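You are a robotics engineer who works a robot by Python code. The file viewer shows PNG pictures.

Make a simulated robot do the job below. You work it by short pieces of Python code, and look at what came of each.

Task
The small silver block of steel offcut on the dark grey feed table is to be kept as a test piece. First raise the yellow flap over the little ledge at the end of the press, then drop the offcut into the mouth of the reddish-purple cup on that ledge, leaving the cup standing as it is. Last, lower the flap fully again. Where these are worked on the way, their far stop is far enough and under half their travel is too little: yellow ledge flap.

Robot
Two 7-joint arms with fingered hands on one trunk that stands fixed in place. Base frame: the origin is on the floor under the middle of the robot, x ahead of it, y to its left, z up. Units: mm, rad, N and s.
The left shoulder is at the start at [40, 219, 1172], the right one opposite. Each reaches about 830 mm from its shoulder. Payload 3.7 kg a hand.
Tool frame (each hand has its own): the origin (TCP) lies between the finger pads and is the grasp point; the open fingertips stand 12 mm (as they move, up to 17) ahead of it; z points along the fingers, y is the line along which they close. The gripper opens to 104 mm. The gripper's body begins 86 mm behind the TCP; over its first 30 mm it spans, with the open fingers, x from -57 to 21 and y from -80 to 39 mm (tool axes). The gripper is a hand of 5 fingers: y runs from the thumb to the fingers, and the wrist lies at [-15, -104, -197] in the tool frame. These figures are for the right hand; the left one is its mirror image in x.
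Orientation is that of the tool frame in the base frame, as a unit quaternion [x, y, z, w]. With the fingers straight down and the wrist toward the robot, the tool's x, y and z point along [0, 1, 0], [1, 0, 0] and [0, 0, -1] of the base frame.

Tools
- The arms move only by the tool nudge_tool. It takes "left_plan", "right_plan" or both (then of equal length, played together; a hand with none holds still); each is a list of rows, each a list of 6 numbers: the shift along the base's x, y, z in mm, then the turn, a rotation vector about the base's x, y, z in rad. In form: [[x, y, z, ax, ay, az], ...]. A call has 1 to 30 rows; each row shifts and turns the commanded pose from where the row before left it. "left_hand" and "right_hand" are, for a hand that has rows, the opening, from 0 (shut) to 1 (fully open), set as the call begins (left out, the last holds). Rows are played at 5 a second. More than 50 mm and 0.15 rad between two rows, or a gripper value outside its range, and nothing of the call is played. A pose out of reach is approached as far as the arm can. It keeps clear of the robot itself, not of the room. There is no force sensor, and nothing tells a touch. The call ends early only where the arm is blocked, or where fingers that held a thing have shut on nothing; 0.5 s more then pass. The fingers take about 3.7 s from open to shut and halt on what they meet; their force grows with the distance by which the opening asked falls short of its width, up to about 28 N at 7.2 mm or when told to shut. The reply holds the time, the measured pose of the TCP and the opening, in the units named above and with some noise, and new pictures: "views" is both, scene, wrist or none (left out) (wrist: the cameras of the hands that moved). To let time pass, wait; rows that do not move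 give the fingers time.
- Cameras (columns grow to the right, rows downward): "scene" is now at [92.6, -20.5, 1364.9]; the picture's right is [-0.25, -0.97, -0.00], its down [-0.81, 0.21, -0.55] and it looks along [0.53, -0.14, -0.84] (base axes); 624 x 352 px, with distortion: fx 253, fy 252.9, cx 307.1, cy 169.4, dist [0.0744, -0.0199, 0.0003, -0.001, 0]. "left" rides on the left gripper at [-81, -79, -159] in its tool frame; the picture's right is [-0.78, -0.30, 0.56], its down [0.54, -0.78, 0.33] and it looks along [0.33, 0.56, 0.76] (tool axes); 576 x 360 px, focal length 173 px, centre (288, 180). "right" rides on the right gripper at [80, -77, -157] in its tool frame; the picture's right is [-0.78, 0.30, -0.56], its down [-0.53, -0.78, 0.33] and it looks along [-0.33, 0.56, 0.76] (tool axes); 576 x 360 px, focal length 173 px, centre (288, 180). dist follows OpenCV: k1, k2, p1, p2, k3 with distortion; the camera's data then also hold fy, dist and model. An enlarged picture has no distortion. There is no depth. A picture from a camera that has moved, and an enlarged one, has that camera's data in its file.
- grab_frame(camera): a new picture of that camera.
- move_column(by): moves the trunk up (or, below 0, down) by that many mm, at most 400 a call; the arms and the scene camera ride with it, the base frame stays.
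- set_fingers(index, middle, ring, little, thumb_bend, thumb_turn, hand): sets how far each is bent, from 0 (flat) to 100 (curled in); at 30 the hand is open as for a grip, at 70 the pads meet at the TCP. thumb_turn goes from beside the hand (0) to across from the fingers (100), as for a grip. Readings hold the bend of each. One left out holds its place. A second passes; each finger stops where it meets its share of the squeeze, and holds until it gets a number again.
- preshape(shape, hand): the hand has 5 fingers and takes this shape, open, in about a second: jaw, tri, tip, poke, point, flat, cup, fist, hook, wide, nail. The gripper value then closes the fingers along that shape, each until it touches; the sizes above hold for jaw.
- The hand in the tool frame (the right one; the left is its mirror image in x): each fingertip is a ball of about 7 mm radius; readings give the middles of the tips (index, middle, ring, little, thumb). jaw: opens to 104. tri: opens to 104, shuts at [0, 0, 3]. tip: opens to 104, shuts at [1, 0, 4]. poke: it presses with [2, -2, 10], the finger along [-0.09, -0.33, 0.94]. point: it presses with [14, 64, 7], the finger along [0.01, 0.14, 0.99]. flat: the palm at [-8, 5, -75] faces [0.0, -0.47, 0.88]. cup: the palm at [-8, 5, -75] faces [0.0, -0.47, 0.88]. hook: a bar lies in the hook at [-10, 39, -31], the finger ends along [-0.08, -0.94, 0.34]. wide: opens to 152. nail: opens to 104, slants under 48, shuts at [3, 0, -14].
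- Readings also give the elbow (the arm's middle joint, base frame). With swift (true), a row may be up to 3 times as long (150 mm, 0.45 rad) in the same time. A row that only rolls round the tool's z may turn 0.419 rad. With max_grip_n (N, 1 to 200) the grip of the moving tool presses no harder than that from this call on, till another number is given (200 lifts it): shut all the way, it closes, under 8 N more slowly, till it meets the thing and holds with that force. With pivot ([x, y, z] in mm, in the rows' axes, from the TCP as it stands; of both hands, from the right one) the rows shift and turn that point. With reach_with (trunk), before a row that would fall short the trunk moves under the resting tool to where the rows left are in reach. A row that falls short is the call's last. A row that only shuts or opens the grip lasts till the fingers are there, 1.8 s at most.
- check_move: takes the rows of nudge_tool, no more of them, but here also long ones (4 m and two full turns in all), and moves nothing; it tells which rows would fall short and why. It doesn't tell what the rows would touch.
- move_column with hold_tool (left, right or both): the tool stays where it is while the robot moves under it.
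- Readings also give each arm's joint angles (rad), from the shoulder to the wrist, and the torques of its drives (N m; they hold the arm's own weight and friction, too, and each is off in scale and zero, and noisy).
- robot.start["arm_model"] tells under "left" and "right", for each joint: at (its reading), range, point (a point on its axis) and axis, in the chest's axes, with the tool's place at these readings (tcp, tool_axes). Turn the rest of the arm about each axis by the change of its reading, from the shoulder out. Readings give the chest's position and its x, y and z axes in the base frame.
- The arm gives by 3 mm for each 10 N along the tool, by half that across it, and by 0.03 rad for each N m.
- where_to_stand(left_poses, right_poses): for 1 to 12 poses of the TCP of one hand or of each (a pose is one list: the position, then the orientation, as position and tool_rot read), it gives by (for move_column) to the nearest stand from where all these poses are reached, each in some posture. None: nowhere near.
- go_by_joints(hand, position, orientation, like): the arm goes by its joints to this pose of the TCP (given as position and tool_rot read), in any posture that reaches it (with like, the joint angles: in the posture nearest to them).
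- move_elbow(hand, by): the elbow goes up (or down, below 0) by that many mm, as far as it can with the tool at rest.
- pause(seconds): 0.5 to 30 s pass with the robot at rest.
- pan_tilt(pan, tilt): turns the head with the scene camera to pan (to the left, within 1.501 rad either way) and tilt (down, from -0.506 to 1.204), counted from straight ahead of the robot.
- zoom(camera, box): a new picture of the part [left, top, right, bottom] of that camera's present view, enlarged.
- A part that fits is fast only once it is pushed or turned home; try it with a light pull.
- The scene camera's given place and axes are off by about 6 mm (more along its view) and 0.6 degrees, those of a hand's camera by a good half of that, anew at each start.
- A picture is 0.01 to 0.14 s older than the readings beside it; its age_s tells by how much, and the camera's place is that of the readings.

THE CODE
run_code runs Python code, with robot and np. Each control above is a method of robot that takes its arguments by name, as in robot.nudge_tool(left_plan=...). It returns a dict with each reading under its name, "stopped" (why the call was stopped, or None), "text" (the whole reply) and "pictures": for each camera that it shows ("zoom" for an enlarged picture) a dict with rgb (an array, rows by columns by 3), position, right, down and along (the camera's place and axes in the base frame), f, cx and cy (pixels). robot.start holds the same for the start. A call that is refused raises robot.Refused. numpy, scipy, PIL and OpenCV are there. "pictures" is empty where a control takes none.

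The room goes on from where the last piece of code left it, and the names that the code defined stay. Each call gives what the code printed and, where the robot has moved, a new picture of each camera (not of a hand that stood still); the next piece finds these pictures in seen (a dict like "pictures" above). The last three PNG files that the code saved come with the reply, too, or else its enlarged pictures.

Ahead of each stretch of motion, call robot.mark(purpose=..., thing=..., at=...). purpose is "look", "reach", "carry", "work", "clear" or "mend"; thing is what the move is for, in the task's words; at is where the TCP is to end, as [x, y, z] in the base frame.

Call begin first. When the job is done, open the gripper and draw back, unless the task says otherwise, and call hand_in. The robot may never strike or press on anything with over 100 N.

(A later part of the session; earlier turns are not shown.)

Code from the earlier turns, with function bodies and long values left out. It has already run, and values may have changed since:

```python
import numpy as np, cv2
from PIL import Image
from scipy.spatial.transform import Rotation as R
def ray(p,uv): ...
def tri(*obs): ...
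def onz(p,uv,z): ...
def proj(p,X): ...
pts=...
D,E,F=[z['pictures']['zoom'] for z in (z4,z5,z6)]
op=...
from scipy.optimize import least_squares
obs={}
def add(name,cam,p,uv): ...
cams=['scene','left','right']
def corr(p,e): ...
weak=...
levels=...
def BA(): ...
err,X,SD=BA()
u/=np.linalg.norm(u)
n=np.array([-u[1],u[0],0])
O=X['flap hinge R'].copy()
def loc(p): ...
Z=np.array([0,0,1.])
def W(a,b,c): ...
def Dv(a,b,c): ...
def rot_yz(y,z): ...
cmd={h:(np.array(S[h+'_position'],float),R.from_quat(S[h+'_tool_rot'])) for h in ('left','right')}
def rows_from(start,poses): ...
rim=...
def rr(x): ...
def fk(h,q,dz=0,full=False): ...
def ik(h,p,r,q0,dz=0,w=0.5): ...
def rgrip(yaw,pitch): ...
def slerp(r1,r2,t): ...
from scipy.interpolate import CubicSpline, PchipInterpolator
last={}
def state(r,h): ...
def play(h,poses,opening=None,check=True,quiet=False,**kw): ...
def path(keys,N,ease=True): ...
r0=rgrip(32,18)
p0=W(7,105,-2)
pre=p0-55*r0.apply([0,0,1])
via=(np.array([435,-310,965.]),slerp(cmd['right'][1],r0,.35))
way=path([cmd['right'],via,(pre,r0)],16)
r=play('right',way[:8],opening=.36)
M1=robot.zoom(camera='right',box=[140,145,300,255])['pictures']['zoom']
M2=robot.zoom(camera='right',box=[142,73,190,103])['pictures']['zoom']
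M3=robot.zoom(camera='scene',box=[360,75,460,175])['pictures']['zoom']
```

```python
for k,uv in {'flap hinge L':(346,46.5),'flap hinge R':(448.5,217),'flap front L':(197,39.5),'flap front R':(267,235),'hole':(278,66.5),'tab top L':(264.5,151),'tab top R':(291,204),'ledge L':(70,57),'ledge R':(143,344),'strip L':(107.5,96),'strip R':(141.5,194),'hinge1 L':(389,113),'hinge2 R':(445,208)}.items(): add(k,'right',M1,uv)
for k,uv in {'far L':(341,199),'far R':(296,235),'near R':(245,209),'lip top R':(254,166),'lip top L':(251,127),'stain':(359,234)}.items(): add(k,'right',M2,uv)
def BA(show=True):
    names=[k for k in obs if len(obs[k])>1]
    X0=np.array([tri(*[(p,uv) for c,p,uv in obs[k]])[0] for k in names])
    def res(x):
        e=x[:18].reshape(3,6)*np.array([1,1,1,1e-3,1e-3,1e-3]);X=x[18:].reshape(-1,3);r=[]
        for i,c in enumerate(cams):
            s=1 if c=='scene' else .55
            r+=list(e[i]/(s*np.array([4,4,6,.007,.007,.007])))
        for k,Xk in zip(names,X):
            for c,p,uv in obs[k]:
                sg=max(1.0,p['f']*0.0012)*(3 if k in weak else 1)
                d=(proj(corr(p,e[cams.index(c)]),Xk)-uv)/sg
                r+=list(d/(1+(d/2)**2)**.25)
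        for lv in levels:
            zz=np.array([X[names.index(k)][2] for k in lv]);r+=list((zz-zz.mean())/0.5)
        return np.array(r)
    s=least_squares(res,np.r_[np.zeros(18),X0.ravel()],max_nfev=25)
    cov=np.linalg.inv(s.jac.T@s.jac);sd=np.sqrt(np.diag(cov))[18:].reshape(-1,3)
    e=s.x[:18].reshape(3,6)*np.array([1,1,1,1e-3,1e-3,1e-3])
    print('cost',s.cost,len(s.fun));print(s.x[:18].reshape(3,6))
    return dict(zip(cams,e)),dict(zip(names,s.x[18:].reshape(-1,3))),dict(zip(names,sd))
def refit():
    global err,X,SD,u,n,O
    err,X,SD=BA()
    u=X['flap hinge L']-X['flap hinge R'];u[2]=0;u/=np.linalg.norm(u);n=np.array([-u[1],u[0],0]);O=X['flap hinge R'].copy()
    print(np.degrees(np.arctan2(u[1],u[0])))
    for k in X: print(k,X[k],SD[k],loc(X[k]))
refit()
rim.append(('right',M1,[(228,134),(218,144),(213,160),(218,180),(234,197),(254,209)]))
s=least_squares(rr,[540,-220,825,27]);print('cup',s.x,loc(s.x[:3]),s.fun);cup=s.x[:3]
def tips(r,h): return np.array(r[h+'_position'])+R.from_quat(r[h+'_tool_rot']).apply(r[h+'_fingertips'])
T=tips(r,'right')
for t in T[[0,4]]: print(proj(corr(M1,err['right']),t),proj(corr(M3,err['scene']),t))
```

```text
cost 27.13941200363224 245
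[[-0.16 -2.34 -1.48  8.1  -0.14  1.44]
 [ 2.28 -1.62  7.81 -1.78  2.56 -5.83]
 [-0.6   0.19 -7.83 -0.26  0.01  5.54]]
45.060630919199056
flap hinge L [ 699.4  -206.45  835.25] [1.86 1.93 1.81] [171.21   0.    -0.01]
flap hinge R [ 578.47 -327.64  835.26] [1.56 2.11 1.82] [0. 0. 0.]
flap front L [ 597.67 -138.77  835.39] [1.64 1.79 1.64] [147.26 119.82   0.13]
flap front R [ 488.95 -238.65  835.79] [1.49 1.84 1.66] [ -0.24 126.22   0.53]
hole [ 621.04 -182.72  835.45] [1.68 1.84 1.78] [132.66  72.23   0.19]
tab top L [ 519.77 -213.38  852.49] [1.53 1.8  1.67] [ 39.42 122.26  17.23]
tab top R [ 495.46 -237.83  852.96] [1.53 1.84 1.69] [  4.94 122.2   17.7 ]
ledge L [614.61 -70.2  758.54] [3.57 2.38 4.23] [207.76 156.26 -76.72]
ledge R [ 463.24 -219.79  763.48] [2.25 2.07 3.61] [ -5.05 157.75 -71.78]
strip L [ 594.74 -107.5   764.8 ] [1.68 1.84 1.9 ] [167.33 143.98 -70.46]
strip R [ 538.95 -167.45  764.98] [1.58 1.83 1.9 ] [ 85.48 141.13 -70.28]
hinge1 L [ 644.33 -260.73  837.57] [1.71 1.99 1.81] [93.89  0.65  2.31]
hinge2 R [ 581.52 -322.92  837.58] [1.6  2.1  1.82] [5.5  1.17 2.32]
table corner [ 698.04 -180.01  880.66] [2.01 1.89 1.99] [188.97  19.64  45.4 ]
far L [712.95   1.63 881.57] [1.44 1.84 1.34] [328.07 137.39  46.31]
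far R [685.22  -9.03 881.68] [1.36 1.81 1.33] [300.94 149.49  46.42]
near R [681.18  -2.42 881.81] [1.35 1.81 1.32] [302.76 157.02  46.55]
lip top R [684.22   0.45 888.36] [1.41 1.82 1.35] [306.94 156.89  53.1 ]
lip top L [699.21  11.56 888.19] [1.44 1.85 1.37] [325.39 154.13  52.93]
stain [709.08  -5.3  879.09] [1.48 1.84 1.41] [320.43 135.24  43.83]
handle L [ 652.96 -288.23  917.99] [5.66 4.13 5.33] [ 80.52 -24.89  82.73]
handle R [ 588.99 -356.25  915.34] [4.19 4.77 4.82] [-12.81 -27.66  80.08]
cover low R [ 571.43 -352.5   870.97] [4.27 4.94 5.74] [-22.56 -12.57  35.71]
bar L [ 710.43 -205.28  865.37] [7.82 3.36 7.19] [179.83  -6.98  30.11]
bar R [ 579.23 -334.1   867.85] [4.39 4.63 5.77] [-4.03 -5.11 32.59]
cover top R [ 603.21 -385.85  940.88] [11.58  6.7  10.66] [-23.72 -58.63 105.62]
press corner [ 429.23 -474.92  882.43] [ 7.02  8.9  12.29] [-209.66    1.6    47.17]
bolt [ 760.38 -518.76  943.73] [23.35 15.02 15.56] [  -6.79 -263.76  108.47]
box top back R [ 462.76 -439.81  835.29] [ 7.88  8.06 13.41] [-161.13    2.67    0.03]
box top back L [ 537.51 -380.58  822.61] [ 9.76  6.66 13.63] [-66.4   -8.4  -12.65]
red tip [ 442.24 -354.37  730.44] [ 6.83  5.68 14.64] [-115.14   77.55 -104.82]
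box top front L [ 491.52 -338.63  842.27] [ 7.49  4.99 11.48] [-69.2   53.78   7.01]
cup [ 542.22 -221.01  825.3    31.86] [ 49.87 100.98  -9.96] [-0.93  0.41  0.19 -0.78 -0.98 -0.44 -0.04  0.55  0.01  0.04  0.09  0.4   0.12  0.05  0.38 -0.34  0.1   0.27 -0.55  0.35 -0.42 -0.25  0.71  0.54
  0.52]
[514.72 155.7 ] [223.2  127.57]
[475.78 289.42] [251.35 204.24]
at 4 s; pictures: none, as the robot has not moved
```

```python
r0=rgrip(32,18);p0=W(7,105,-2);pre=p0-45*Dv(np.cos(np.radians(32)),-np.sin(np.radians(32)),0)+3*Z
way=path([cmd['right'],(pre,r0)],9)
r=play('right',way)
M4=robot.zoom(camera='right',box=[170,140,330,260])['pictures']['zoom']
M5=robot.zoom(camera='left',box=[420,90,516,150])['pictures']['zoom']
M6=robot.zoom(camera='scene',box=[310,110,390,160])['pictures']['zoom']
T=tips(r,'right')
for t in T[[0,4]]: print(loc(t),proj(corr(M4,err['right']),t),proj(corr(M5,err['left']),t),proj(corr(M6,err['scene']),t))
for k in pts: print(k,proj(corr(M4,err['right']),X[k]),proj(corr(M5,err['left']),X[k]),proj(corr(M6,err['scene']),X[k]))
```

```text
right t 6.1 pos [ 465.4 -258.4  838.7] loc [-30.85 128.95   3.44] err [0.15 0.29 2.44] rot err mrad [-0.81 -1.99  2.5 ] w 37.5 stop None
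  q [-0.288, 0.469, -0.133, 1.663, 0.311, 0.599, 0.11] tau [3.03, 5.4, 1.75, 5.56, 0.11, 0.97, 0.17] elbow [-22.3, -360.8, 895.1] chest [1.2, -0.6, 1171.6]
  bend [55.0, 93.0, 95.0, 96.0, 55.0, 100.0] tips [[0.0, 25.1, 3.9], [-8.5, -3.0, -47.5], [-25.8, -6.1, -55.2], [-37.0, -9.5, -61.2], [-0.6, -27.4, 2.2]]
[-21.13 122.94  26.13] [412.77 162.64] [492.9  188.06] [366.   201.08]
[-36.56 131.75 -23.31] [375.25 284.47] [503.04 312.05] [372.31 314.16]
flap hinge L [269.23 195.19] [-187.99  -14.94] [  72.37 -109.1 ]
flap hinge R [450.3  279.86] [418.04 -99.96] [428.84  28.01]
flap front L [168.79 128.97] [-197.12  235.71] [-18.62  79.57]
flap front R [342.3  199.53] [350.14 250.8 ] [301.75 229.23]
hole [237.51 169.51] [-123.48  126.82] [68.95 20.84]
tab top L [303.87 146.38] [182.8  209.88] [218.25 154.48]
tab top R [357.52 164.58] [343.61 206.17] [299.91 187.84]
ledge L [-16.68 189.82] [-339.94  393.58] [-174.13  203.72]
ledge R [194.67 365.65] [294.17 446.25] [256.05 398.08]
strip L [ 38.51 210.33] [-242.54  370.72] [-83.29 211.31]
strip R [112.94 269.26] [-17.52 379.46] [ 82.58 280.44]
hinge1 L [339.88 224.43] [ 44.24 -50.81] [227.77 -52.5 ]
hinge2 R [443.61 272.21] [394.18 -99.13] [416.62  20.98]
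table corner [269.65 129.65] [-263.7   -50.84] [  15.95 -182.03]
at 6 s; pictures: scene, right, 056_zoom.png, 057_zoom.png, 058_zoom.png
```

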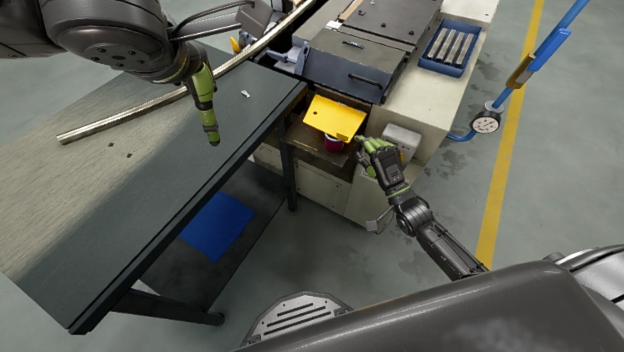

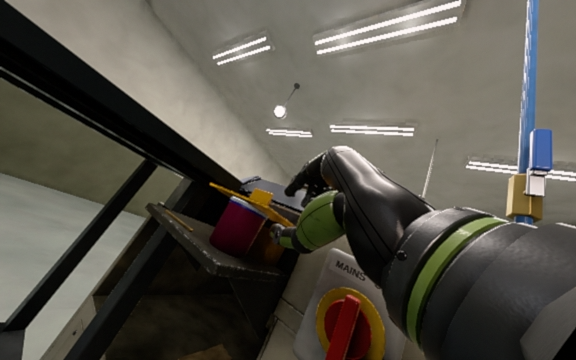

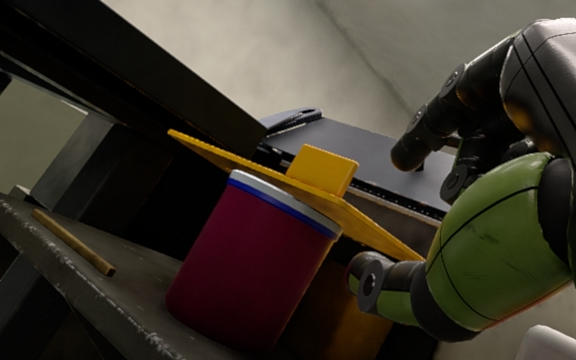

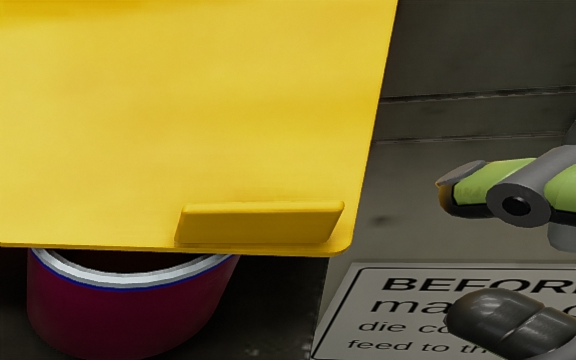

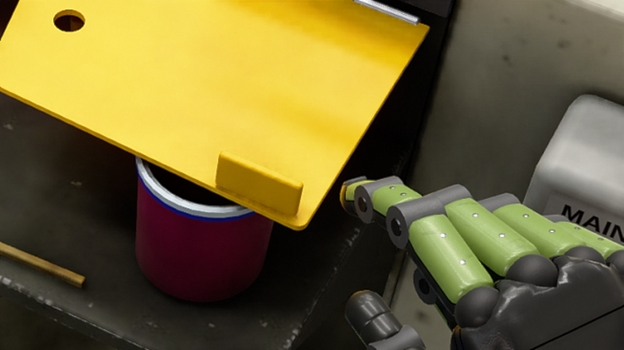

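```python
zz=robot.zoom(camera='right',box=[205,170,301,230]);M7=zz['pictures']['zoom'];state(zz,'right')
print(M7['position'],M4['position'])
def overlay(p,cam,P3,name,balls=()):
    im=p['rgb'].copy();im=cv2.resize(im,None,fx=2,fy=2,interpolation=cv2.INTER_CUBIC);pc=corr(p,err[cam])
    im=(255*(im/255.)**.7).astype(np.uint8)
    for q in P3:
        uv=proj(pc,q)*2;cv2.circle(im,(int(round(uv[0])),int(round(uv[1]))),2,(0,255,255),-1)
    for c,rad in balls:
        d=c-pc['position'];d/=np.linalg.norm(d);a=np.cross(d,Z);a/=np.linalg.norm(a);b=np.cross(d,a)
        pl=np.array([proj(pc,c+rad*(np.cos(t)*a+np.sin(t)*b))*2 for t in np.linspace(0,6.283,40)]).round().astype(np.int32)
        cv2.polylines(im,[pl],True,(255,0,0),1)
    Image.fromarray(im).save(name)
T=tips(zz,'right')
ring=[cup+31.8*np.array([np.cos(t),np.sin(t),0]) for t in np.linspace(0,6.283,40)]
P3=[X[k] for k in pts]+ring
overlay(M7,'right',P3,'a.png',[(T[0],7),(T[4],7)])
M8=robot.zoom(camera='left',box=[440,100,536,160])['pictures']['zoom']
overlay(M8,'left',P3,'b.png',[(T[0],7),(T[4],7)])
overlay(M6,'scene',P3,'c.png',[(T[0],7),(T[4],7)])
```

```text
Traceback (most recent call last):
  File "code14", line 2, in <module>
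    zz=robot.zoom(camera='right',box=[205,170,301,230]);M7=zz['pictures']['zoom'];state(zz,'right')
                                                                                  ~~~~~^^^^^^^^^^^^
  File "code10", line 6, in state
    p=np.array(r[h+'_position']);q=R.from_quat(r[h+'_tool_rot'])
               ~^^^^^^^^^^^^^^^
KeyError: 'right_position'
at 6 s; pictures: 060_zoom.png
```

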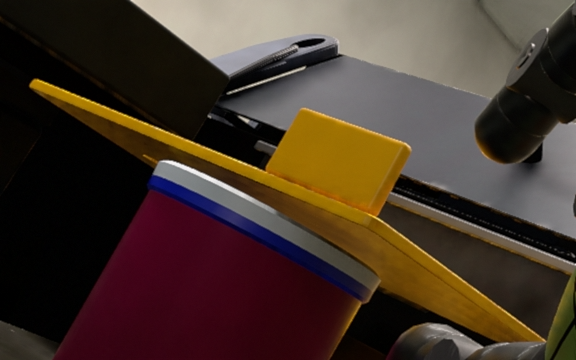

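```python
print(zz.keys(),M7['position'],M4['position'])
g=robot.grab_frame(camera='right');print(g.keys())
def overlay(p,cam,P3,name,balls=()):
    im=p['rgb'].copy();im=cv2.resize(im,None,fx=2,fy=2,interpolation=cv2.INTER_CUBIC);pc=corr(p,err[cam])
    im=(255*(im/255.)**.7).astype(np.uint8)
    for q in P3:
        uv=proj(pc,q)*2;cv2.circle(im,(int(round(uv[0])),int(round(uv[1]))),2,(0,255,255),-1)
    for c,rad in balls:
        d=c-pc['position'];d/=np.linalg.norm(d);a=np.cross(d,Z);a/=np.linalg.norm(a);b=np.cross(d,a)
        pl=np.array([proj(pc,c+rad*(np.cos(t)*a+np.sin(t)*b))*2 for t in np.linspace(0,6.283,40)]).round().astype(np.int32)
        cv2.polylines(im,[pl],True,(255,0,0),1)
    Image.fromarray(im).save(name)
T=tips(r,'right')
print(np.array(r['right_position'])+R.from_quat(r['right_tool_rot']).apply([80,-77,-157]))
ring=[cup+31.8*np.array([np.cos(t),np.sin(t),0]) for t in np.linspace(0,6.283,40)]
P3=[X[k] for k in pts]+ring
overlay(M4,'right',P3,'a.png',[(T[0],7),(T[4],7)])
M8=robot.zoom(camera='left',box=[440,100,536,160])['pictures']['zoom']
overlay(M8,'left',P3,'b.png',[(T[0],7),(T[4],7)])
overlay(M6,'scene',P3,'c.png',[(T[0],7),(T[4],7)])
```

```text
dict_keys(['stopped', 'text', '6.00 times; it has an f, cx and cy of its own', 'pictures']) [ 278.6 -218.8  813.6] [ 278.6 -218.8  813.6]
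dict_keys(['stopped', 'text', 'taken', 'pictures'])
[ 278.64 -220.08  813.58]
at 6 s; pictures: a.png, b.png, c.png
```

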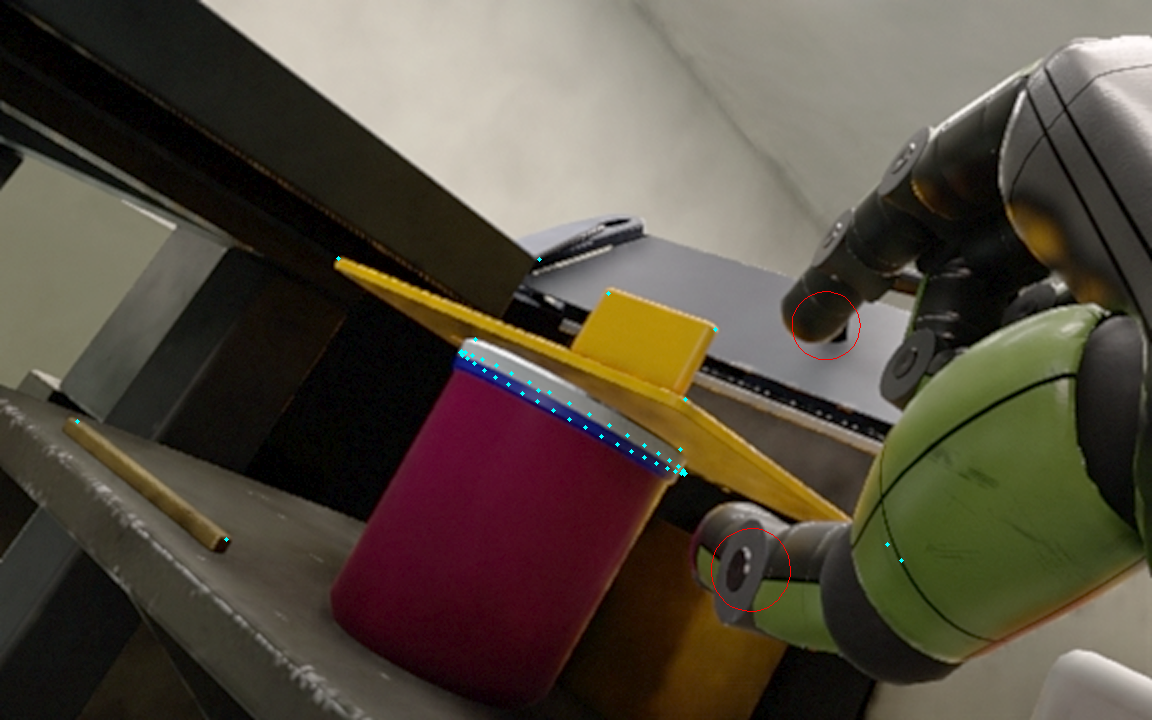

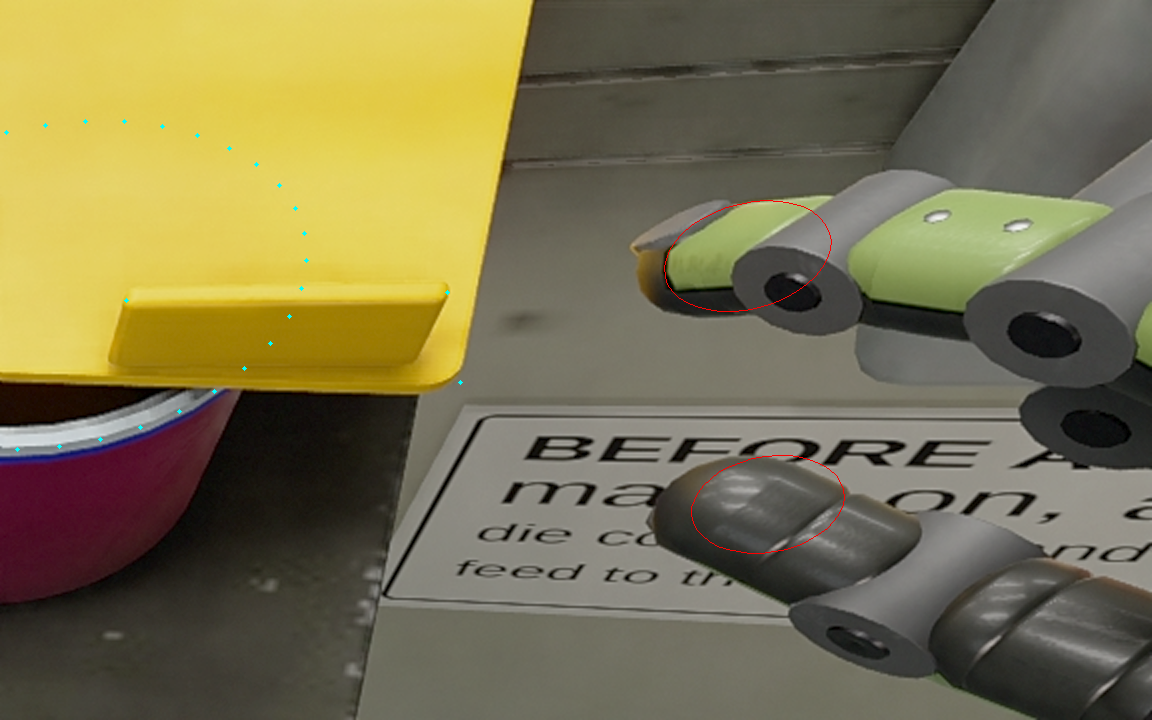

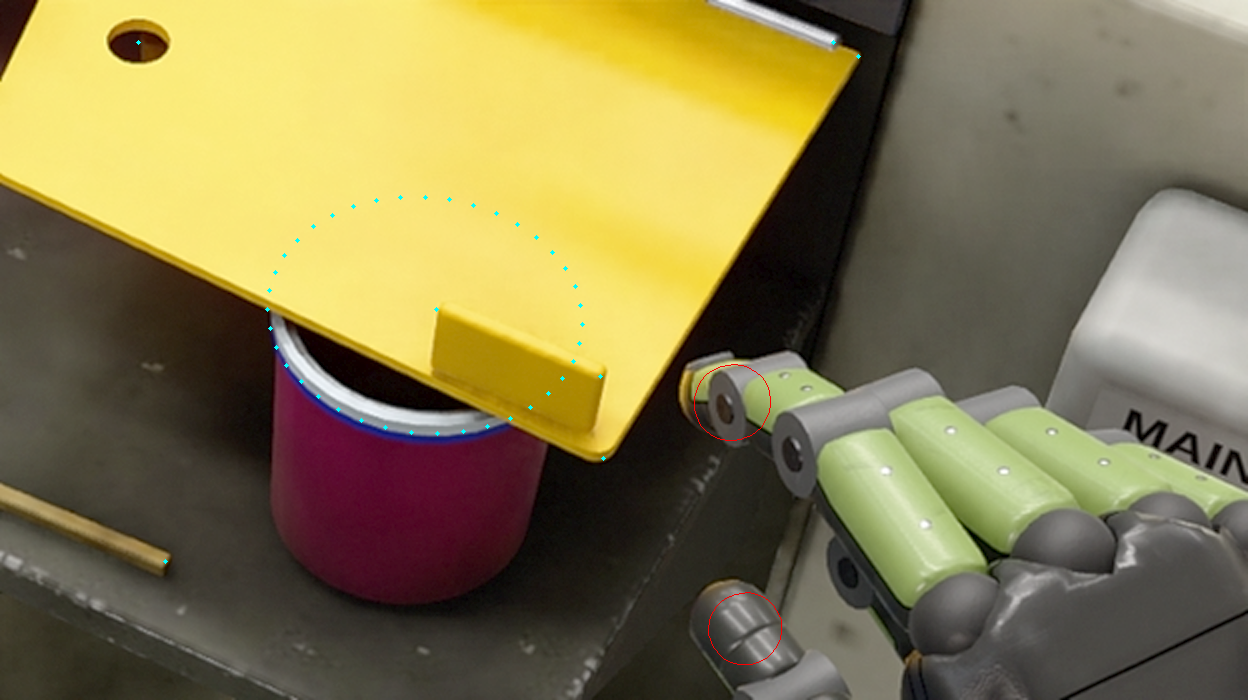

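```python
for k,uv in {'flap front L':(168.5,129),'flap front R':(341,199.5),'tab top L':(305,144.5),'tab top R':(359,163.5),'strip L':(37,209.5),'strip R':(111,267.5),'table corner':(267,130)}.items(): add(k,'right',M4,uv)
known=[('right',M4,T[0],(406,155)),('right',M4,T[4],(366,272)),('left',M8,T[0],(358,131)),('left',M8,T[4],(366,253)),('scene',M6,T[0],(359,197)),('scene',M6,T[4],(364,308))]
def BA(show=True):
    names=[k for k in obs if len(obs[k])>1]
    X0=np.array([tri(*[(corr(p,err[c]),uv) for c,p,uv in obs[k]])[0] for k in names])
    def res(x):
        e=x[:18].reshape(3,6)*np.array([1,1,1,1e-3,1e-3,1e-3]);X=x[18:].reshape(-1,3);r=[]
        for i,c in enumerate(cams):
            s=1 if c=='scene' else .55
            r+=list(e[i]/(s*np.array([4,4,8,.007,.007,.007])))
        for k,Xk in zip(names,X):
            for c,p,uv in obs[k]:
                sg=max(1.0,p['f']*0.002)*(3 if k in weak else 1)
                d=(proj(corr(p,e[cams.index(c)]),Xk)-uv)/sg
                r+=list(d/(1+(d/2)**2)**.25)
        for c,p,Xk,uv in known:
            r+=list((proj(corr(p,e[cams.index(c)]),Xk)-uv)/(p['f']*1.0/((Xk-p['position'])@p['along'])))
        for lv in levels:
            zz=np.array([X[names.index(k)][2] for k in lv]);r+=list((zz-zz.mean())/0.5)
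        return np.array(r)
    s=least_squares(res,np.r_[np.concatenate([err[c]*np.array([1,1,1,1e3,1e3,1e3]) for c in cams]),X0.ravel()],max_nfev=15)
    cov=np.linalg.inv(s.jac.T@s.jac);sd=np.sqrt(np.diag(cov))[18:].reshape(-1,3)
    e=s.x[:18].reshape(3,6)*np.array([1,1,1,1e-3,1e-3,1e-3])
    print('cost',s.cost,len(s.fun));print(s.x[:18].reshape(3,6))
    return dict(zip(cams,e)),dict(zip(names,s.x[18:].reshape(-1,3))),dict(zip(names,sd))
refit()
s=least_squares(rr,[540,-220,825,27]);print('cup',s.x,loc(s.x[:3]));cup=s.x[:3]
for uv in [(321,263),(379,254)]: print('block',loc(onz(corr(M1,err['right']),uv,O[2]-72.5)))
for c,p,Xk,uv in known: print(proj(corr(p,err[c]),Xk)-uv)
print(loc(T[0]),loc(T[4]))
```

```text
cost 27.305769129274783 271
[[  0.6   -1.54  -5.59   6.54   1.93   3.  ]
 [  2.75  -1.62   5.39  -2.05   4.06  -4.61]
 [  1.4    2.62 -10.45  -2.59   1.79   5.31]]
44.987464673829585
flap hinge L [ 700.09 -209.72  833.26] [1.49 0.77 1.16] [172.7   -0.     0.01]
flap hinge R [ 577.95 -331.81  833.25] [1.02 0.87 1.14] [0. 0. 0.]
flap front L [ 597.67 -141.28  833.3 ] [0.82 0.66 0.66] [148.65 120.81   0.05]
flap front R [ 487.83 -241.73  833.63] [0.6  0.53 0.63] [ -0.05 127.42   0.39]
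hole [ 620.94 -185.64  833.55] [1.31 0.69 1.29] [133.74  72.99   0.3 ]
tab top L [ 518.5  -216.37  851.34] [0.62 0.55 0.67] [ 39.57 123.67  18.09]
tab top R [ 494.21 -241.18  851.56] [0.61 0.55 0.66] [  4.85 123.29  18.31]
ledge L [614.16 -72.42 756.48] [3.84 1.93 4.58] [208.99 157.86 -76.76]
ledge R [ 461.62 -222.79  760.9 ] [1.87 1.28 3.57] [ -5.19 159.34 -72.35]
strip L [ 594.18 -109.67  762.44] [0.89 0.72 0.72] [168.53 145.64 -70.8 ]
strip R [ 537.83 -169.81  762.75] [0.74 0.61 0.71] [ 86.16 142.94 -70.5 ]
hinge1 L [ 644.46 -264.26  835.61] [1.24 0.77 1.13] [94.8   0.75  2.36]
hinge2 R [ 580.8  -326.86  835.63] [1.04 0.86 1.12] [5.52 1.48 2.38]
table corner [ 699.35 -182.79  878.14] [1.16 0.76 0.9 ] [191.22  19.57  44.9 ]
far L [713.57  -0.02 880.04] [1.51 1.1  0.9 ] [330.48 138.79  46.79]
far R [685.72 -10.65 880.1 ] [1.39 1.05 0.89] [303.28 150.96  46.85]
near R [681.73  -3.95 880.16] [1.37 1.06 0.89] [305.19 158.51  46.91]
lip top R [684.72  -1.1  886.84] [1.58 1.14 1.12] [309.32 158.42  53.59]
lip top L [699.84  10.06 886.64] [1.66 1.2  1.15] [327.9  155.62  53.39]
stain [709.77  -6.94 877.46] [1.73 1.16 1.21] [322.9  136.58  44.21]
handle L [ 652.73 -291.65  917.05] [5.59 3.77 5.27] [ 81.29 -24.46  83.81]
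handle R [ 588.39 -360.29  914.31] [4.05 4.45 4.72] [-12.75 -27.53  81.07]
cover low R [ 570.61 -356.51  869.57] [4.13 4.65 5.68] [-22.64 -12.28  36.32]
bar L [ 710.77 -208.37  863.83] [7.82 2.91 7.18] [181.21  -6.59  30.58]
bar R [ 578.51 -337.99  866.42] [4.24 4.31 5.69] [-3.97 -4.77 33.17]
cover top R [ 602.72 -390.02  940.04] [12.    6.57 11.12] [-23.63 -58.68 106.79]
press corner [ 427.51 -480.06  880.64] [ 7.13  8.95 12.89] [-211.2     1.5    47.39]
bolt [ 760.89 -524.45  942.63] [24.18 15.24 16.09] [  -6.8  -265.57  109.38]
box top back R [ 461.24 -444.76  833.  ] [ 8.03  8.02 14.  ] [-162.38    2.62   -0.25]
box top back L [ 536.62 -385.    820.32] [10.03  6.5  14.2 ] [-66.82  -8.4  -12.92]
red tip [ 440.61 -358.54  727.14] [ 6.87  5.44 15.29] [-116.02   78.19 -106.11]
box top front L [ 490.19 -342.51  840.32] [ 7.63  4.71 11.96] [-69.63  54.47   7.07]
cup [ 541.43 -224.02  823.25   32.09] [ 50.38 102.06 -10.  ]
block [ 23.56  48.2  -72.5 ]
block [ 23.42  -0.72 -72.5 ]
[0.85 0.11]
[3.04 2.11]
[-2.21 -1.16]
[ 1.05 -0.63]
[-1.33  0.1 ]
[0.29 1.53]
[-17.97 125.49  28.14] [-33.41 134.28 -21.3 ]
at 6 s; pictures: none, as the robot has not moved
```

```python
r0=rgrip(32,15);p0=W(5.3,103,-3)
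way=path([cmd['right'],(p0,r0)],6)
r=play('right',way,opening=.2)
T=tips(r,'right');print(loc(T[0]),loc(T[4]))
N1=robot.zoom(camera='right',box=[225,170,353,250])['pictures']['zoom']
N2=robot.zoom(camera='left',box=[420,90,516,150])['pictures']['zoom']
N3=robot.zoom(camera='scene',box=[310,110,390,160])['pictures']['zoom']
```

```text
right t 7.7 pos [ 507.6 -253.8  832.9] loc [  5.4  104.91  -0.35] err [-1.28  1.42  2.65] rot err mrad [-3.27 -0.86  1.1 ] w 19.5 stop None
  q [-0.124, 0.438, -0.194, 1.487, 0.286, 0.672, 0.131] tau [4.3, 4.63, 1.59, 5.67, 0.1, 0.93, 0.08] elbow [25.6, -347.0, 882.9] chest [1.7, -0.5, 1171.6]
  bend [61.0, 93.0, 95.0, 96.0, 62.0, 100.0] tips [[-0.1, 16.3, 3.6], [-9.3, -4.1, -47.0], [-25.8, -6.1, -55.2], [-35.6, -8.7, -62.3], [0.1, -18.4, 3.6]]
[ 11.9  100.8   14.47] [  4.33 105.62 -19.05]
at 8 s; pictures: scene, right, 065_zoom.png, 066_zoom.png, 067_zoom.png
```

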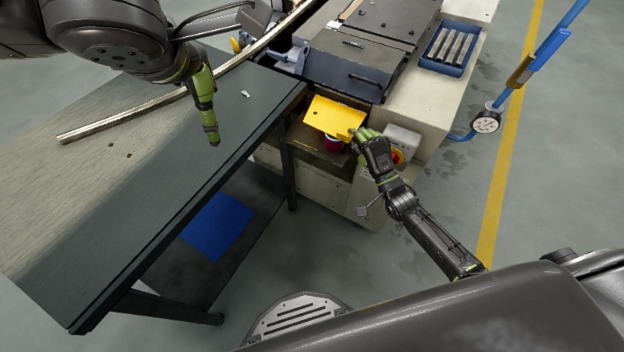

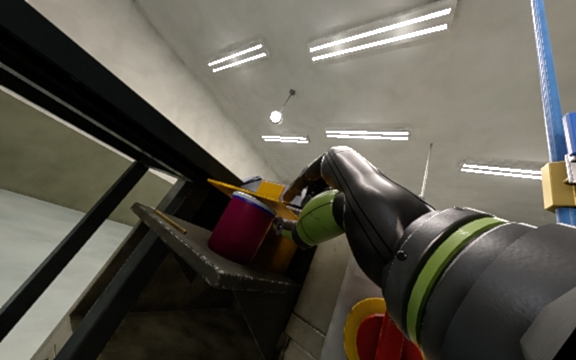

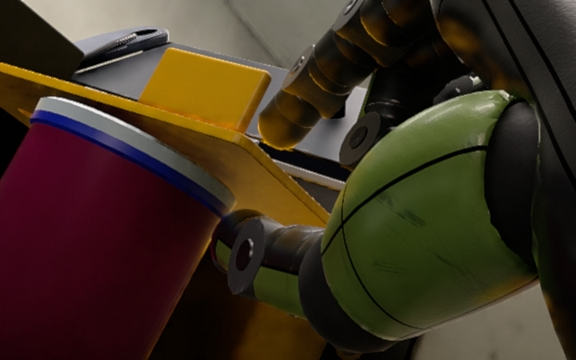

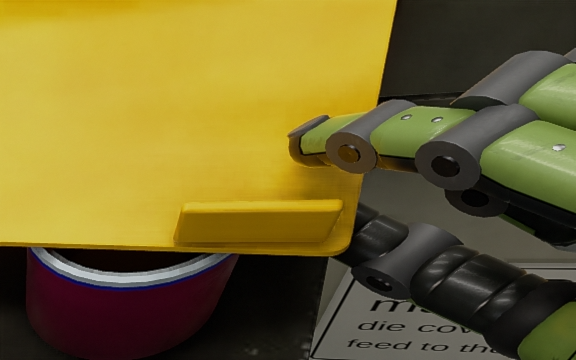

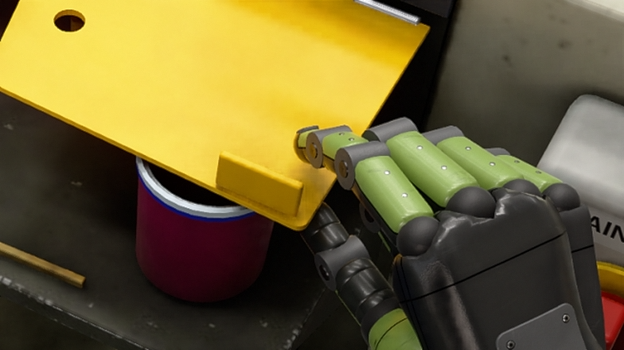

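```python
Hh=W(0,1,-0.5)
def flap_pose(th):
    f=min(th/90,1.1);uu=5.8+4.2*np.clip((th-4)/14,0,1)
    Q=R.from_rotvec(u*np.radians(th))
    return Hh+Q.apply(W(uu,103,-1.5)-Hh),Q*rgrip(32+6*f,15-27*f)
full=[flap_pose(t) for t in list(range(10,101,10))+list(range(90,-1,-10))]
print(robot.check_move(right_plan=rows_from(cmd['right'],full))['text'].split('\n')[0])
robot.mark(purpose='work',thing='yellow ledge flap',at=[float(v) for v in flap_pose(88)[0]])
r=play('right',[cmd['right']],opening=.05,max_grip_n=8)
r=play('right',[flap_pose(t) for t in (2,6,11,17,23,29,35,41,47,53,58,62)])
N1=robot.zoom(camera='right',box=[150,120,342,240])['pictures']['zoom']
N2=robot.zoom(camera='left',box=[370,30,562,150])['pictures']['zoom']
N3=robot.zoom(camera='scene',box=[270,75,410,160])['pictures']['zoom']
```

```text
every row is in reach
right t 9.0 pos [ 507.3 -253.8  832.9] loc [  5.19 105.12  -0.35] err [-1.58  1.42  2.65] rot err mrad [-2.75 -0.8   5.03] w 5.1 stop None
  q [-0.126, 0.438, -0.194, 1.489, 0.286, 0.67, 0.131] tau [4.24, 4.94, 1.46, 5.19, 0.04, 0.99, 0.11] elbow [25.6, -347.0, 882.9] chest [1.5, -0.5, 1171.6]
  bend [67.0, 93.0, 95.0, 96.0, 68.0, 100.0] tips [[2.0, 9.2, 4.2], [-9.3, -4.1, -47.0], [-25.8, -6.1, -55.2], [-36.0, -8.4, -62.1], [0.2, -10.4, 3.5]]
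right t 12.6 pos [ 549.7 -287.6  925.6] loc [11.28 51.24 92.35] err [-0.13  1.95  3.26] rot err mrad [-3.    4.    0.89] w 5.0 stop None
  q [0.028, -0.059, 0.314, 1.993, 0.353, -0.564, 0.412] tau [7.12, 1.89, -1.31, 5.98, 0.07, 1.18, 0.08] elbow [65.5, -206.8, 854.8] chest [0.4, 0.8, 1171.8]
  bend [66.0, 93.0, 95.0, 96.0, 68.0, 100.0] tips [[2.0, 9.2, 4.2], [-9.3, -4.1, -47.0], [-25.8, -6.1, -55.2], [-36.0, -8.4, -62.1], [0.2, -10.4, 3.5]]
at 13 s; pictures: scene, right, 074_zoom.png, 075_zoom.png, 076_zoom.png
```

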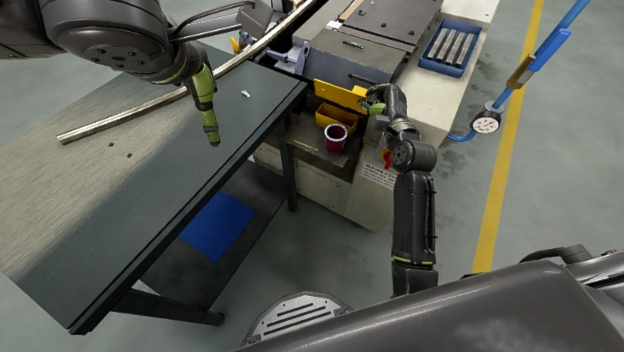

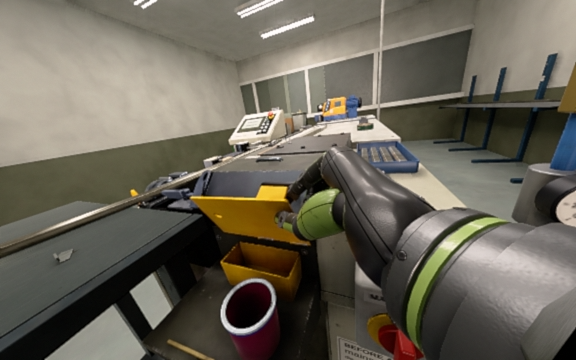

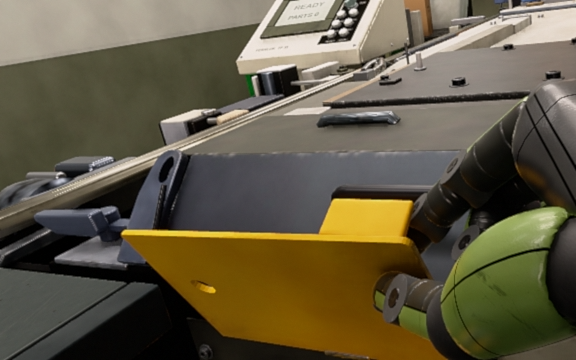

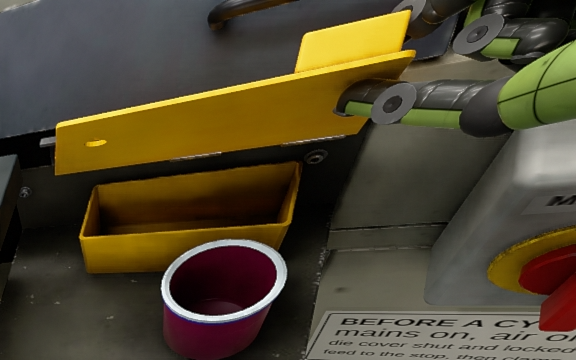

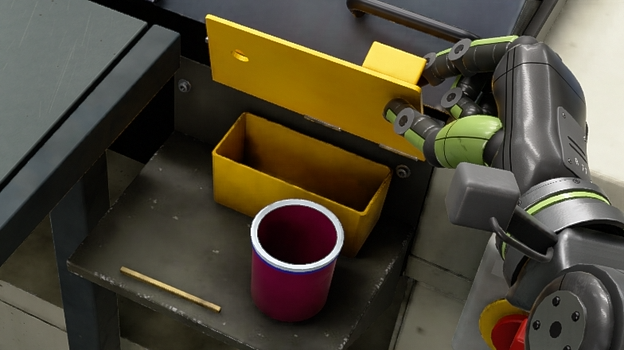

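```python
def ang(p): d=loc(p)-loc(Hh);return np.degrees(np.arctan2(d[2],d[1]))
Xf,e_=tri((corr(N1,err['right']),(122,234)),(corr(N2,err['left']),(57,123)),(corr(N3,err['scene']),(207,15)));print(loc(Xf),ang(Xf),e_)
print([round(ang(p),1) for p in (np.array(r['right_position']),cmd['right'][0])])
tau0=np.array(r['right_joint torques'])
for ths in ((66,70),(74,),(78,),(81.5,),(85,),(88.5,),(92,)):
    r=play('right',[flap_pose(t) for t in ths],check=False)
    th_now=ths[-1];lag=ang(cmd['right'][0])-ang(np.array(r['right_position']));tau=np.array(r['right_joint torques'])
    print('>>',th_now,'lag',round(lag,2),'dtau',tau-tau0)
    if lag>1.7 or np.abs(tau-tau0)[4:].max()>0.9 or r['stopped']: break
N1=robot.zoom(camera='right',box=[150,120,342,240])['pictures']['zoom']
N2=robot.zoom(camera='left',box=[370,10,562,130])['pictures']['zoom']
N3=robot.zoom(camera='scene',box=[280,55,420,140])['pictures']['zoom']
```

```text
[149.57  57.31 101.81] 61.17009337996023 [2.74 2.29 0.52]
[np.float64(61.6), np.float64(61.4)]
right t 13.5 pos [ 557.7 -298.1  930.2] loc [ 9.52 38.16 96.95] err [-1.28  0.6   1.94] rot err mrad [ 2.28 -2.72 -0.26] w 6.2 stop None
  q [0.099, -0.063, 0.337, 1.998, 0.253, -0.709, 0.557] tau [7.1, 1.19, -1.11, 6.45, 0.08, 1.17, 0.01] elbow [89.8, -207.6, 857.6] chest [0.9, 0.8, 1171.3]
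  bend [66.0, 93.0, 95.0, 96.0, 67.0, 100.0] tips [[2.0, 9.2, 4.2], [-9.3, -4.1, -47.0], [-25.8, -6.1, -55.2], [-36.0, -8.4, -62.1], [-0.9, -10.6, 3.0]]
>> 70 lag 0.31 dtau [-0.02 -0.7   0.2   0.47  0.01 -0.01 -0.07]
right t 14.2 pos [ 562.6 -303.3  932.5] loc [ 9.3  31.02 99.25] err [-1.16  0.17  1.98] rot err mrad [-0.71 -4.1  -0.64] w 4.9 stop None
  q [0.134, -0.059, 0.342, 1.995, 0.211, -0.778, 0.618] tau [8.19, 1.18, -1.81, 5.92, 0.01, 1.16, 0.09] elbow [103.4, -207.0, 861.1] chest [0.9, 0.6, 1171.5]
  bend [66.0, 93.0, 95.0, 96.0, 68.0, 100.0] tips [[2.0, 9.2, 4.2], [-9.3, -4.1, -47.0], [-25.8, -6.1, -55.2], [-36.0, -8.4, -62.1], [0.3, -11.0, 2.8]]
>> 74 lag 0.19 dtau [ 1.07 -0.71 -0.5  -0.06 -0.06 -0.02  0.01]
right t 14.9 pos [ 567.2 -306.8  934. ] loc [ 10.08  25.29 100.75] err [-1.43  1.55  1.69] rot err mrad [-1.72 -2.31 -1.6 ] w 3.6 stop None
  q [0.176, -0.054, 0.351, 1.986, 0.178, -0.859, 0.668] tau [8.89, 1.14, -1.91, 6.04, 0.03, 1.12, 0.12] elbow [113.8, -209.7, 864.0] chest [2.6, 0.5, 1172.0]
  bend [66.0, 93.0, 95.0, 96.0, 69.0, 100.0] tips [[2.0, 9.2, 4.2], [-9.3, -4.1, -47.0], [-25.8, -6.1, -55.2], [-36.0, -8.4, -62.1], [0.3, -11.0, 2.8]]
>> 78 lag 0.93 dtau [ 1.77 -0.75 -0.6   0.06 -0.04 -0.06  0.04]
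right t 15.7 pos [ 572.1 -312.   935.6] loc [  9.87  18.15 102.35] err [-0.85  0.68  2.12] rot err mrad [ 3.67 -2.2  -1.26] w 5.5 stop None
  q [0.206, -0.021, 0.34, 1.976, 0.154, -0.923, 0.749] tau [8.4, 1.6, -1.8, 5.59, -0.12, 1.26, 0.03] elbow [122.4, -219.4, 863.6] chest [2.5, 0.6, 1172.4]
  bend [66.0, 93.0, 95.0, 96.0, 68.0, 100.0] tips [[2.0, 9.2, 4.2], [-9.3, -4.1, -47.0], [-25.8, -6.1, -55.2], [-36.0, -8.4, -62.1], [-0.3, -11.4, 2.4]]
>> 81.5 lag 0.4 dtau [ 1.28 -0.29 -0.49 -0.39 -0.19  0.08 -0.05]
right t 16.4 pos [ 574.8 -316.6  935.8] loc [  8.53  12.98 102.55] err [-2.52  0.45  1.53] rot err mrad [ 3.08 -5.85 -0.05] w 5.6 stop None
  q [0.232, 0.005, 0.333, 1.962, 0.14, -0.976, 0.808] tau [8.57, 2.78, -1.19, 5.89, 0.03, 1.1, 0.1] elbow [131.5, -226.6, 867.2] chest [2.6, 0.5, 1171.6]
  bend [66.0, 93.0, 95.0, 96.0, 67.0, 100.0] tips [[2.0, 9.2, 4.2], [-9.3, -4.1, -47.0], [-25.8, -6.1, -55.2], [-36.0, -8.4, -62.1], [0.1, -10.1, 3.2]]
>> 85 lag 1.07 dtau [ 1.45  0.89  0.12 -0.09 -0.04 -0.08  0.02]
right t 16.9 pos [ 579.1 -319.9  936.7] loc [  9.24   7.61 103.45] err [-2.62  1.54  2.01] rot err mrad [-1.45 -4.41 -3.42] w 5.7 stop None
  q [0.264, 0.028, 0.323, 1.946, 0.119, -1.037, 0.862] tau [9.81, 3.28, -1.31, 5.14, -0.21, 1.19, 0.11] elbow [141.1, -234.6, 873.9] chest [1.0, -1.5, 1171.5]
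  bend [66.0, 93.0, 95.0, 96.0, 67.0, 100.0] tips [[2.0, 9.2, 4.2], [-9.3, -4.1, -47.0], [-25.8, -6.1, -55.2], [-36.0, -8.4, -62.1], [-0.6, -11.5, 3.4]]
>> 88.5 lag 1.58 dtau [ 2.69  1.39  0.   -0.84 -0.28  0.01  0.03]
right t 17.6 pos [ 583.1 -324.6  937.3] loc [  8.75   1.46 104.05] err [-3.02  1.25  2.58] rot err mrad [ 6.51 -3.21 -2.35] w 4.3 stop None
  q [0.295, 0.061, 0.312, 1.923, 0.117, -1.1, 0.922] tau [10.22, 3.9, -0.87, 4.06, -0.67, 1.44, 0.14] elbow [150.1, -243.4, 876.2] chest [0.2, 0.4, 1171.3]
  bend [66.0, 93.0, 95.0, 96.0, 68.0, 100.0] tips [[2.0, 9.2, 4.2], [-9.3, -4.1, -47.0], [-25.8, -6.1, -55.2], [-36.0, -8.4, -62.1], [-1.2, -15.9, 4.4]]
>> 92 lag 1.69 dtau [ 3.1   2.01  0.44 -1.92 -0.74  0.26  0.06]
at 18 s; pictures: scene, right, 085_zoom.png, 086_zoom.png, 087_zoom.png
```

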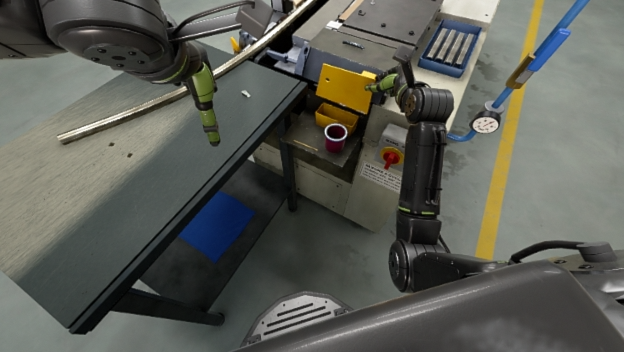

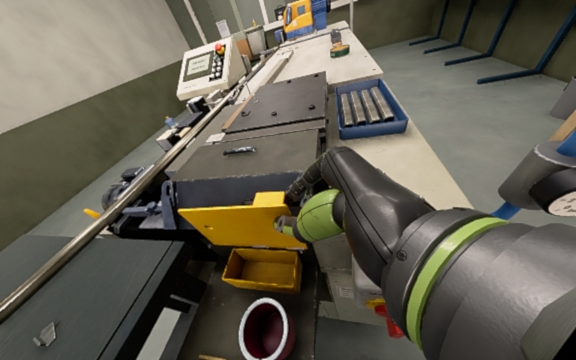

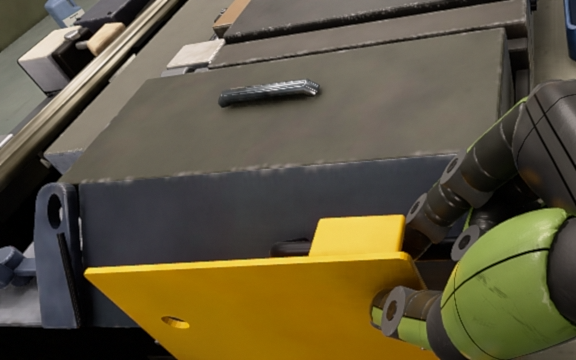

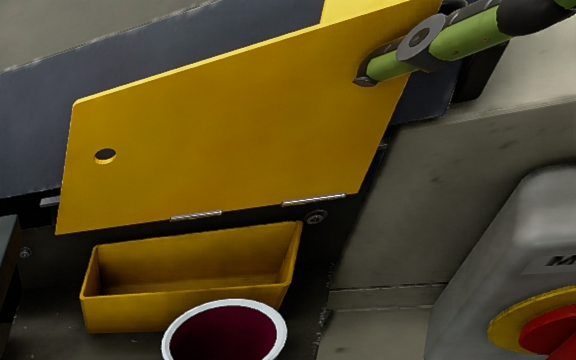

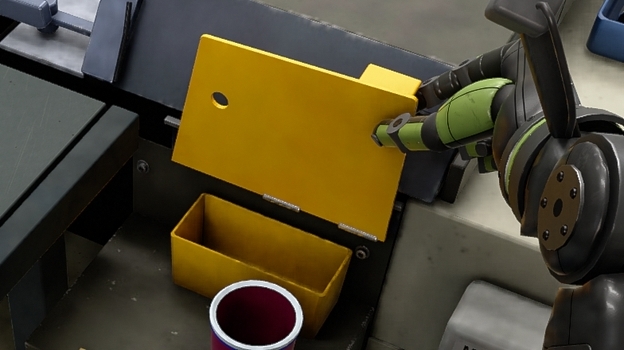

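```python
Xf,e_=tri((corr(N1,err['right']),(85,272)),(corr(N2,err['left']),(74,102)),(corr(N3,err['scene']),(202,35)));print(loc(Xf),ang(Xf),e_)
Xh,e_=tri((corr(N1,err['right']),(175,323)),(corr(N2,err['left']),(105,156)),(corr(N3,err['scene']),(219,100)));print(loc(Xh),ang(Xh),e_)
C1=robot.zoom(camera='scene',box=[305,120,369,156])['pictures']['zoom']
C2=robot.zoom(camera='left',box=[400,105,480,155])['pictures']['zoom']
ring=[cup+32*np.array([np.cos(t),np.sin(t),0]) for t in np.linspace(0,6.283,40)]
overlay(C1,'scene',ring,'a.png');overlay(C2,'left',ring,'b.png')
zt=880.1
for nm,p,c,l in (('scene',D,'scene',[(271,165),(309,153),(360,209),(338,222)]),('left',E,'left',[(223,175),(261,138),(346,183),(328,211)]),('right',F,'right',[(278,128),(333,164),(299,240),(257,224)])):
    print(nm,[loc(onz(corr(p,err[c]),uv,zt))[:2] for uv in l])
print(loc(onz(corr(M2,err['right']),(230,160),zt)),loc(onz(corr(M2,err['right']),(274,156),zt)),loc(onz(corr(F,err['right']),(242,150),zt)))
```

```text
[148.62  10.53 119.39] 85.45396339046499 [0.51 0.95 0.45]
[133.54   8.93  73.45] 83.8772286768991 [0.34 0.45 0.12]
scene [array([336.96, 148.37]), array([330.7 , 138.76]), array([303.43, 150.58]), array([305.51, 158.05])]
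left [array([337.56, 148.57]), array([330.73, 138.84]), array([303.47, 150.76]), array([305.52, 157.85])]
right [array([336.66, 148.61]), array([329.86, 139.02]), array([302.89, 151.06]), array([304.62, 158.8 ])]
[325.76 157.48  46.85] [337.22 148.56  46.85] [326.52 157.51  46.85]
at 18 s; pictures: a.png, b.png
```

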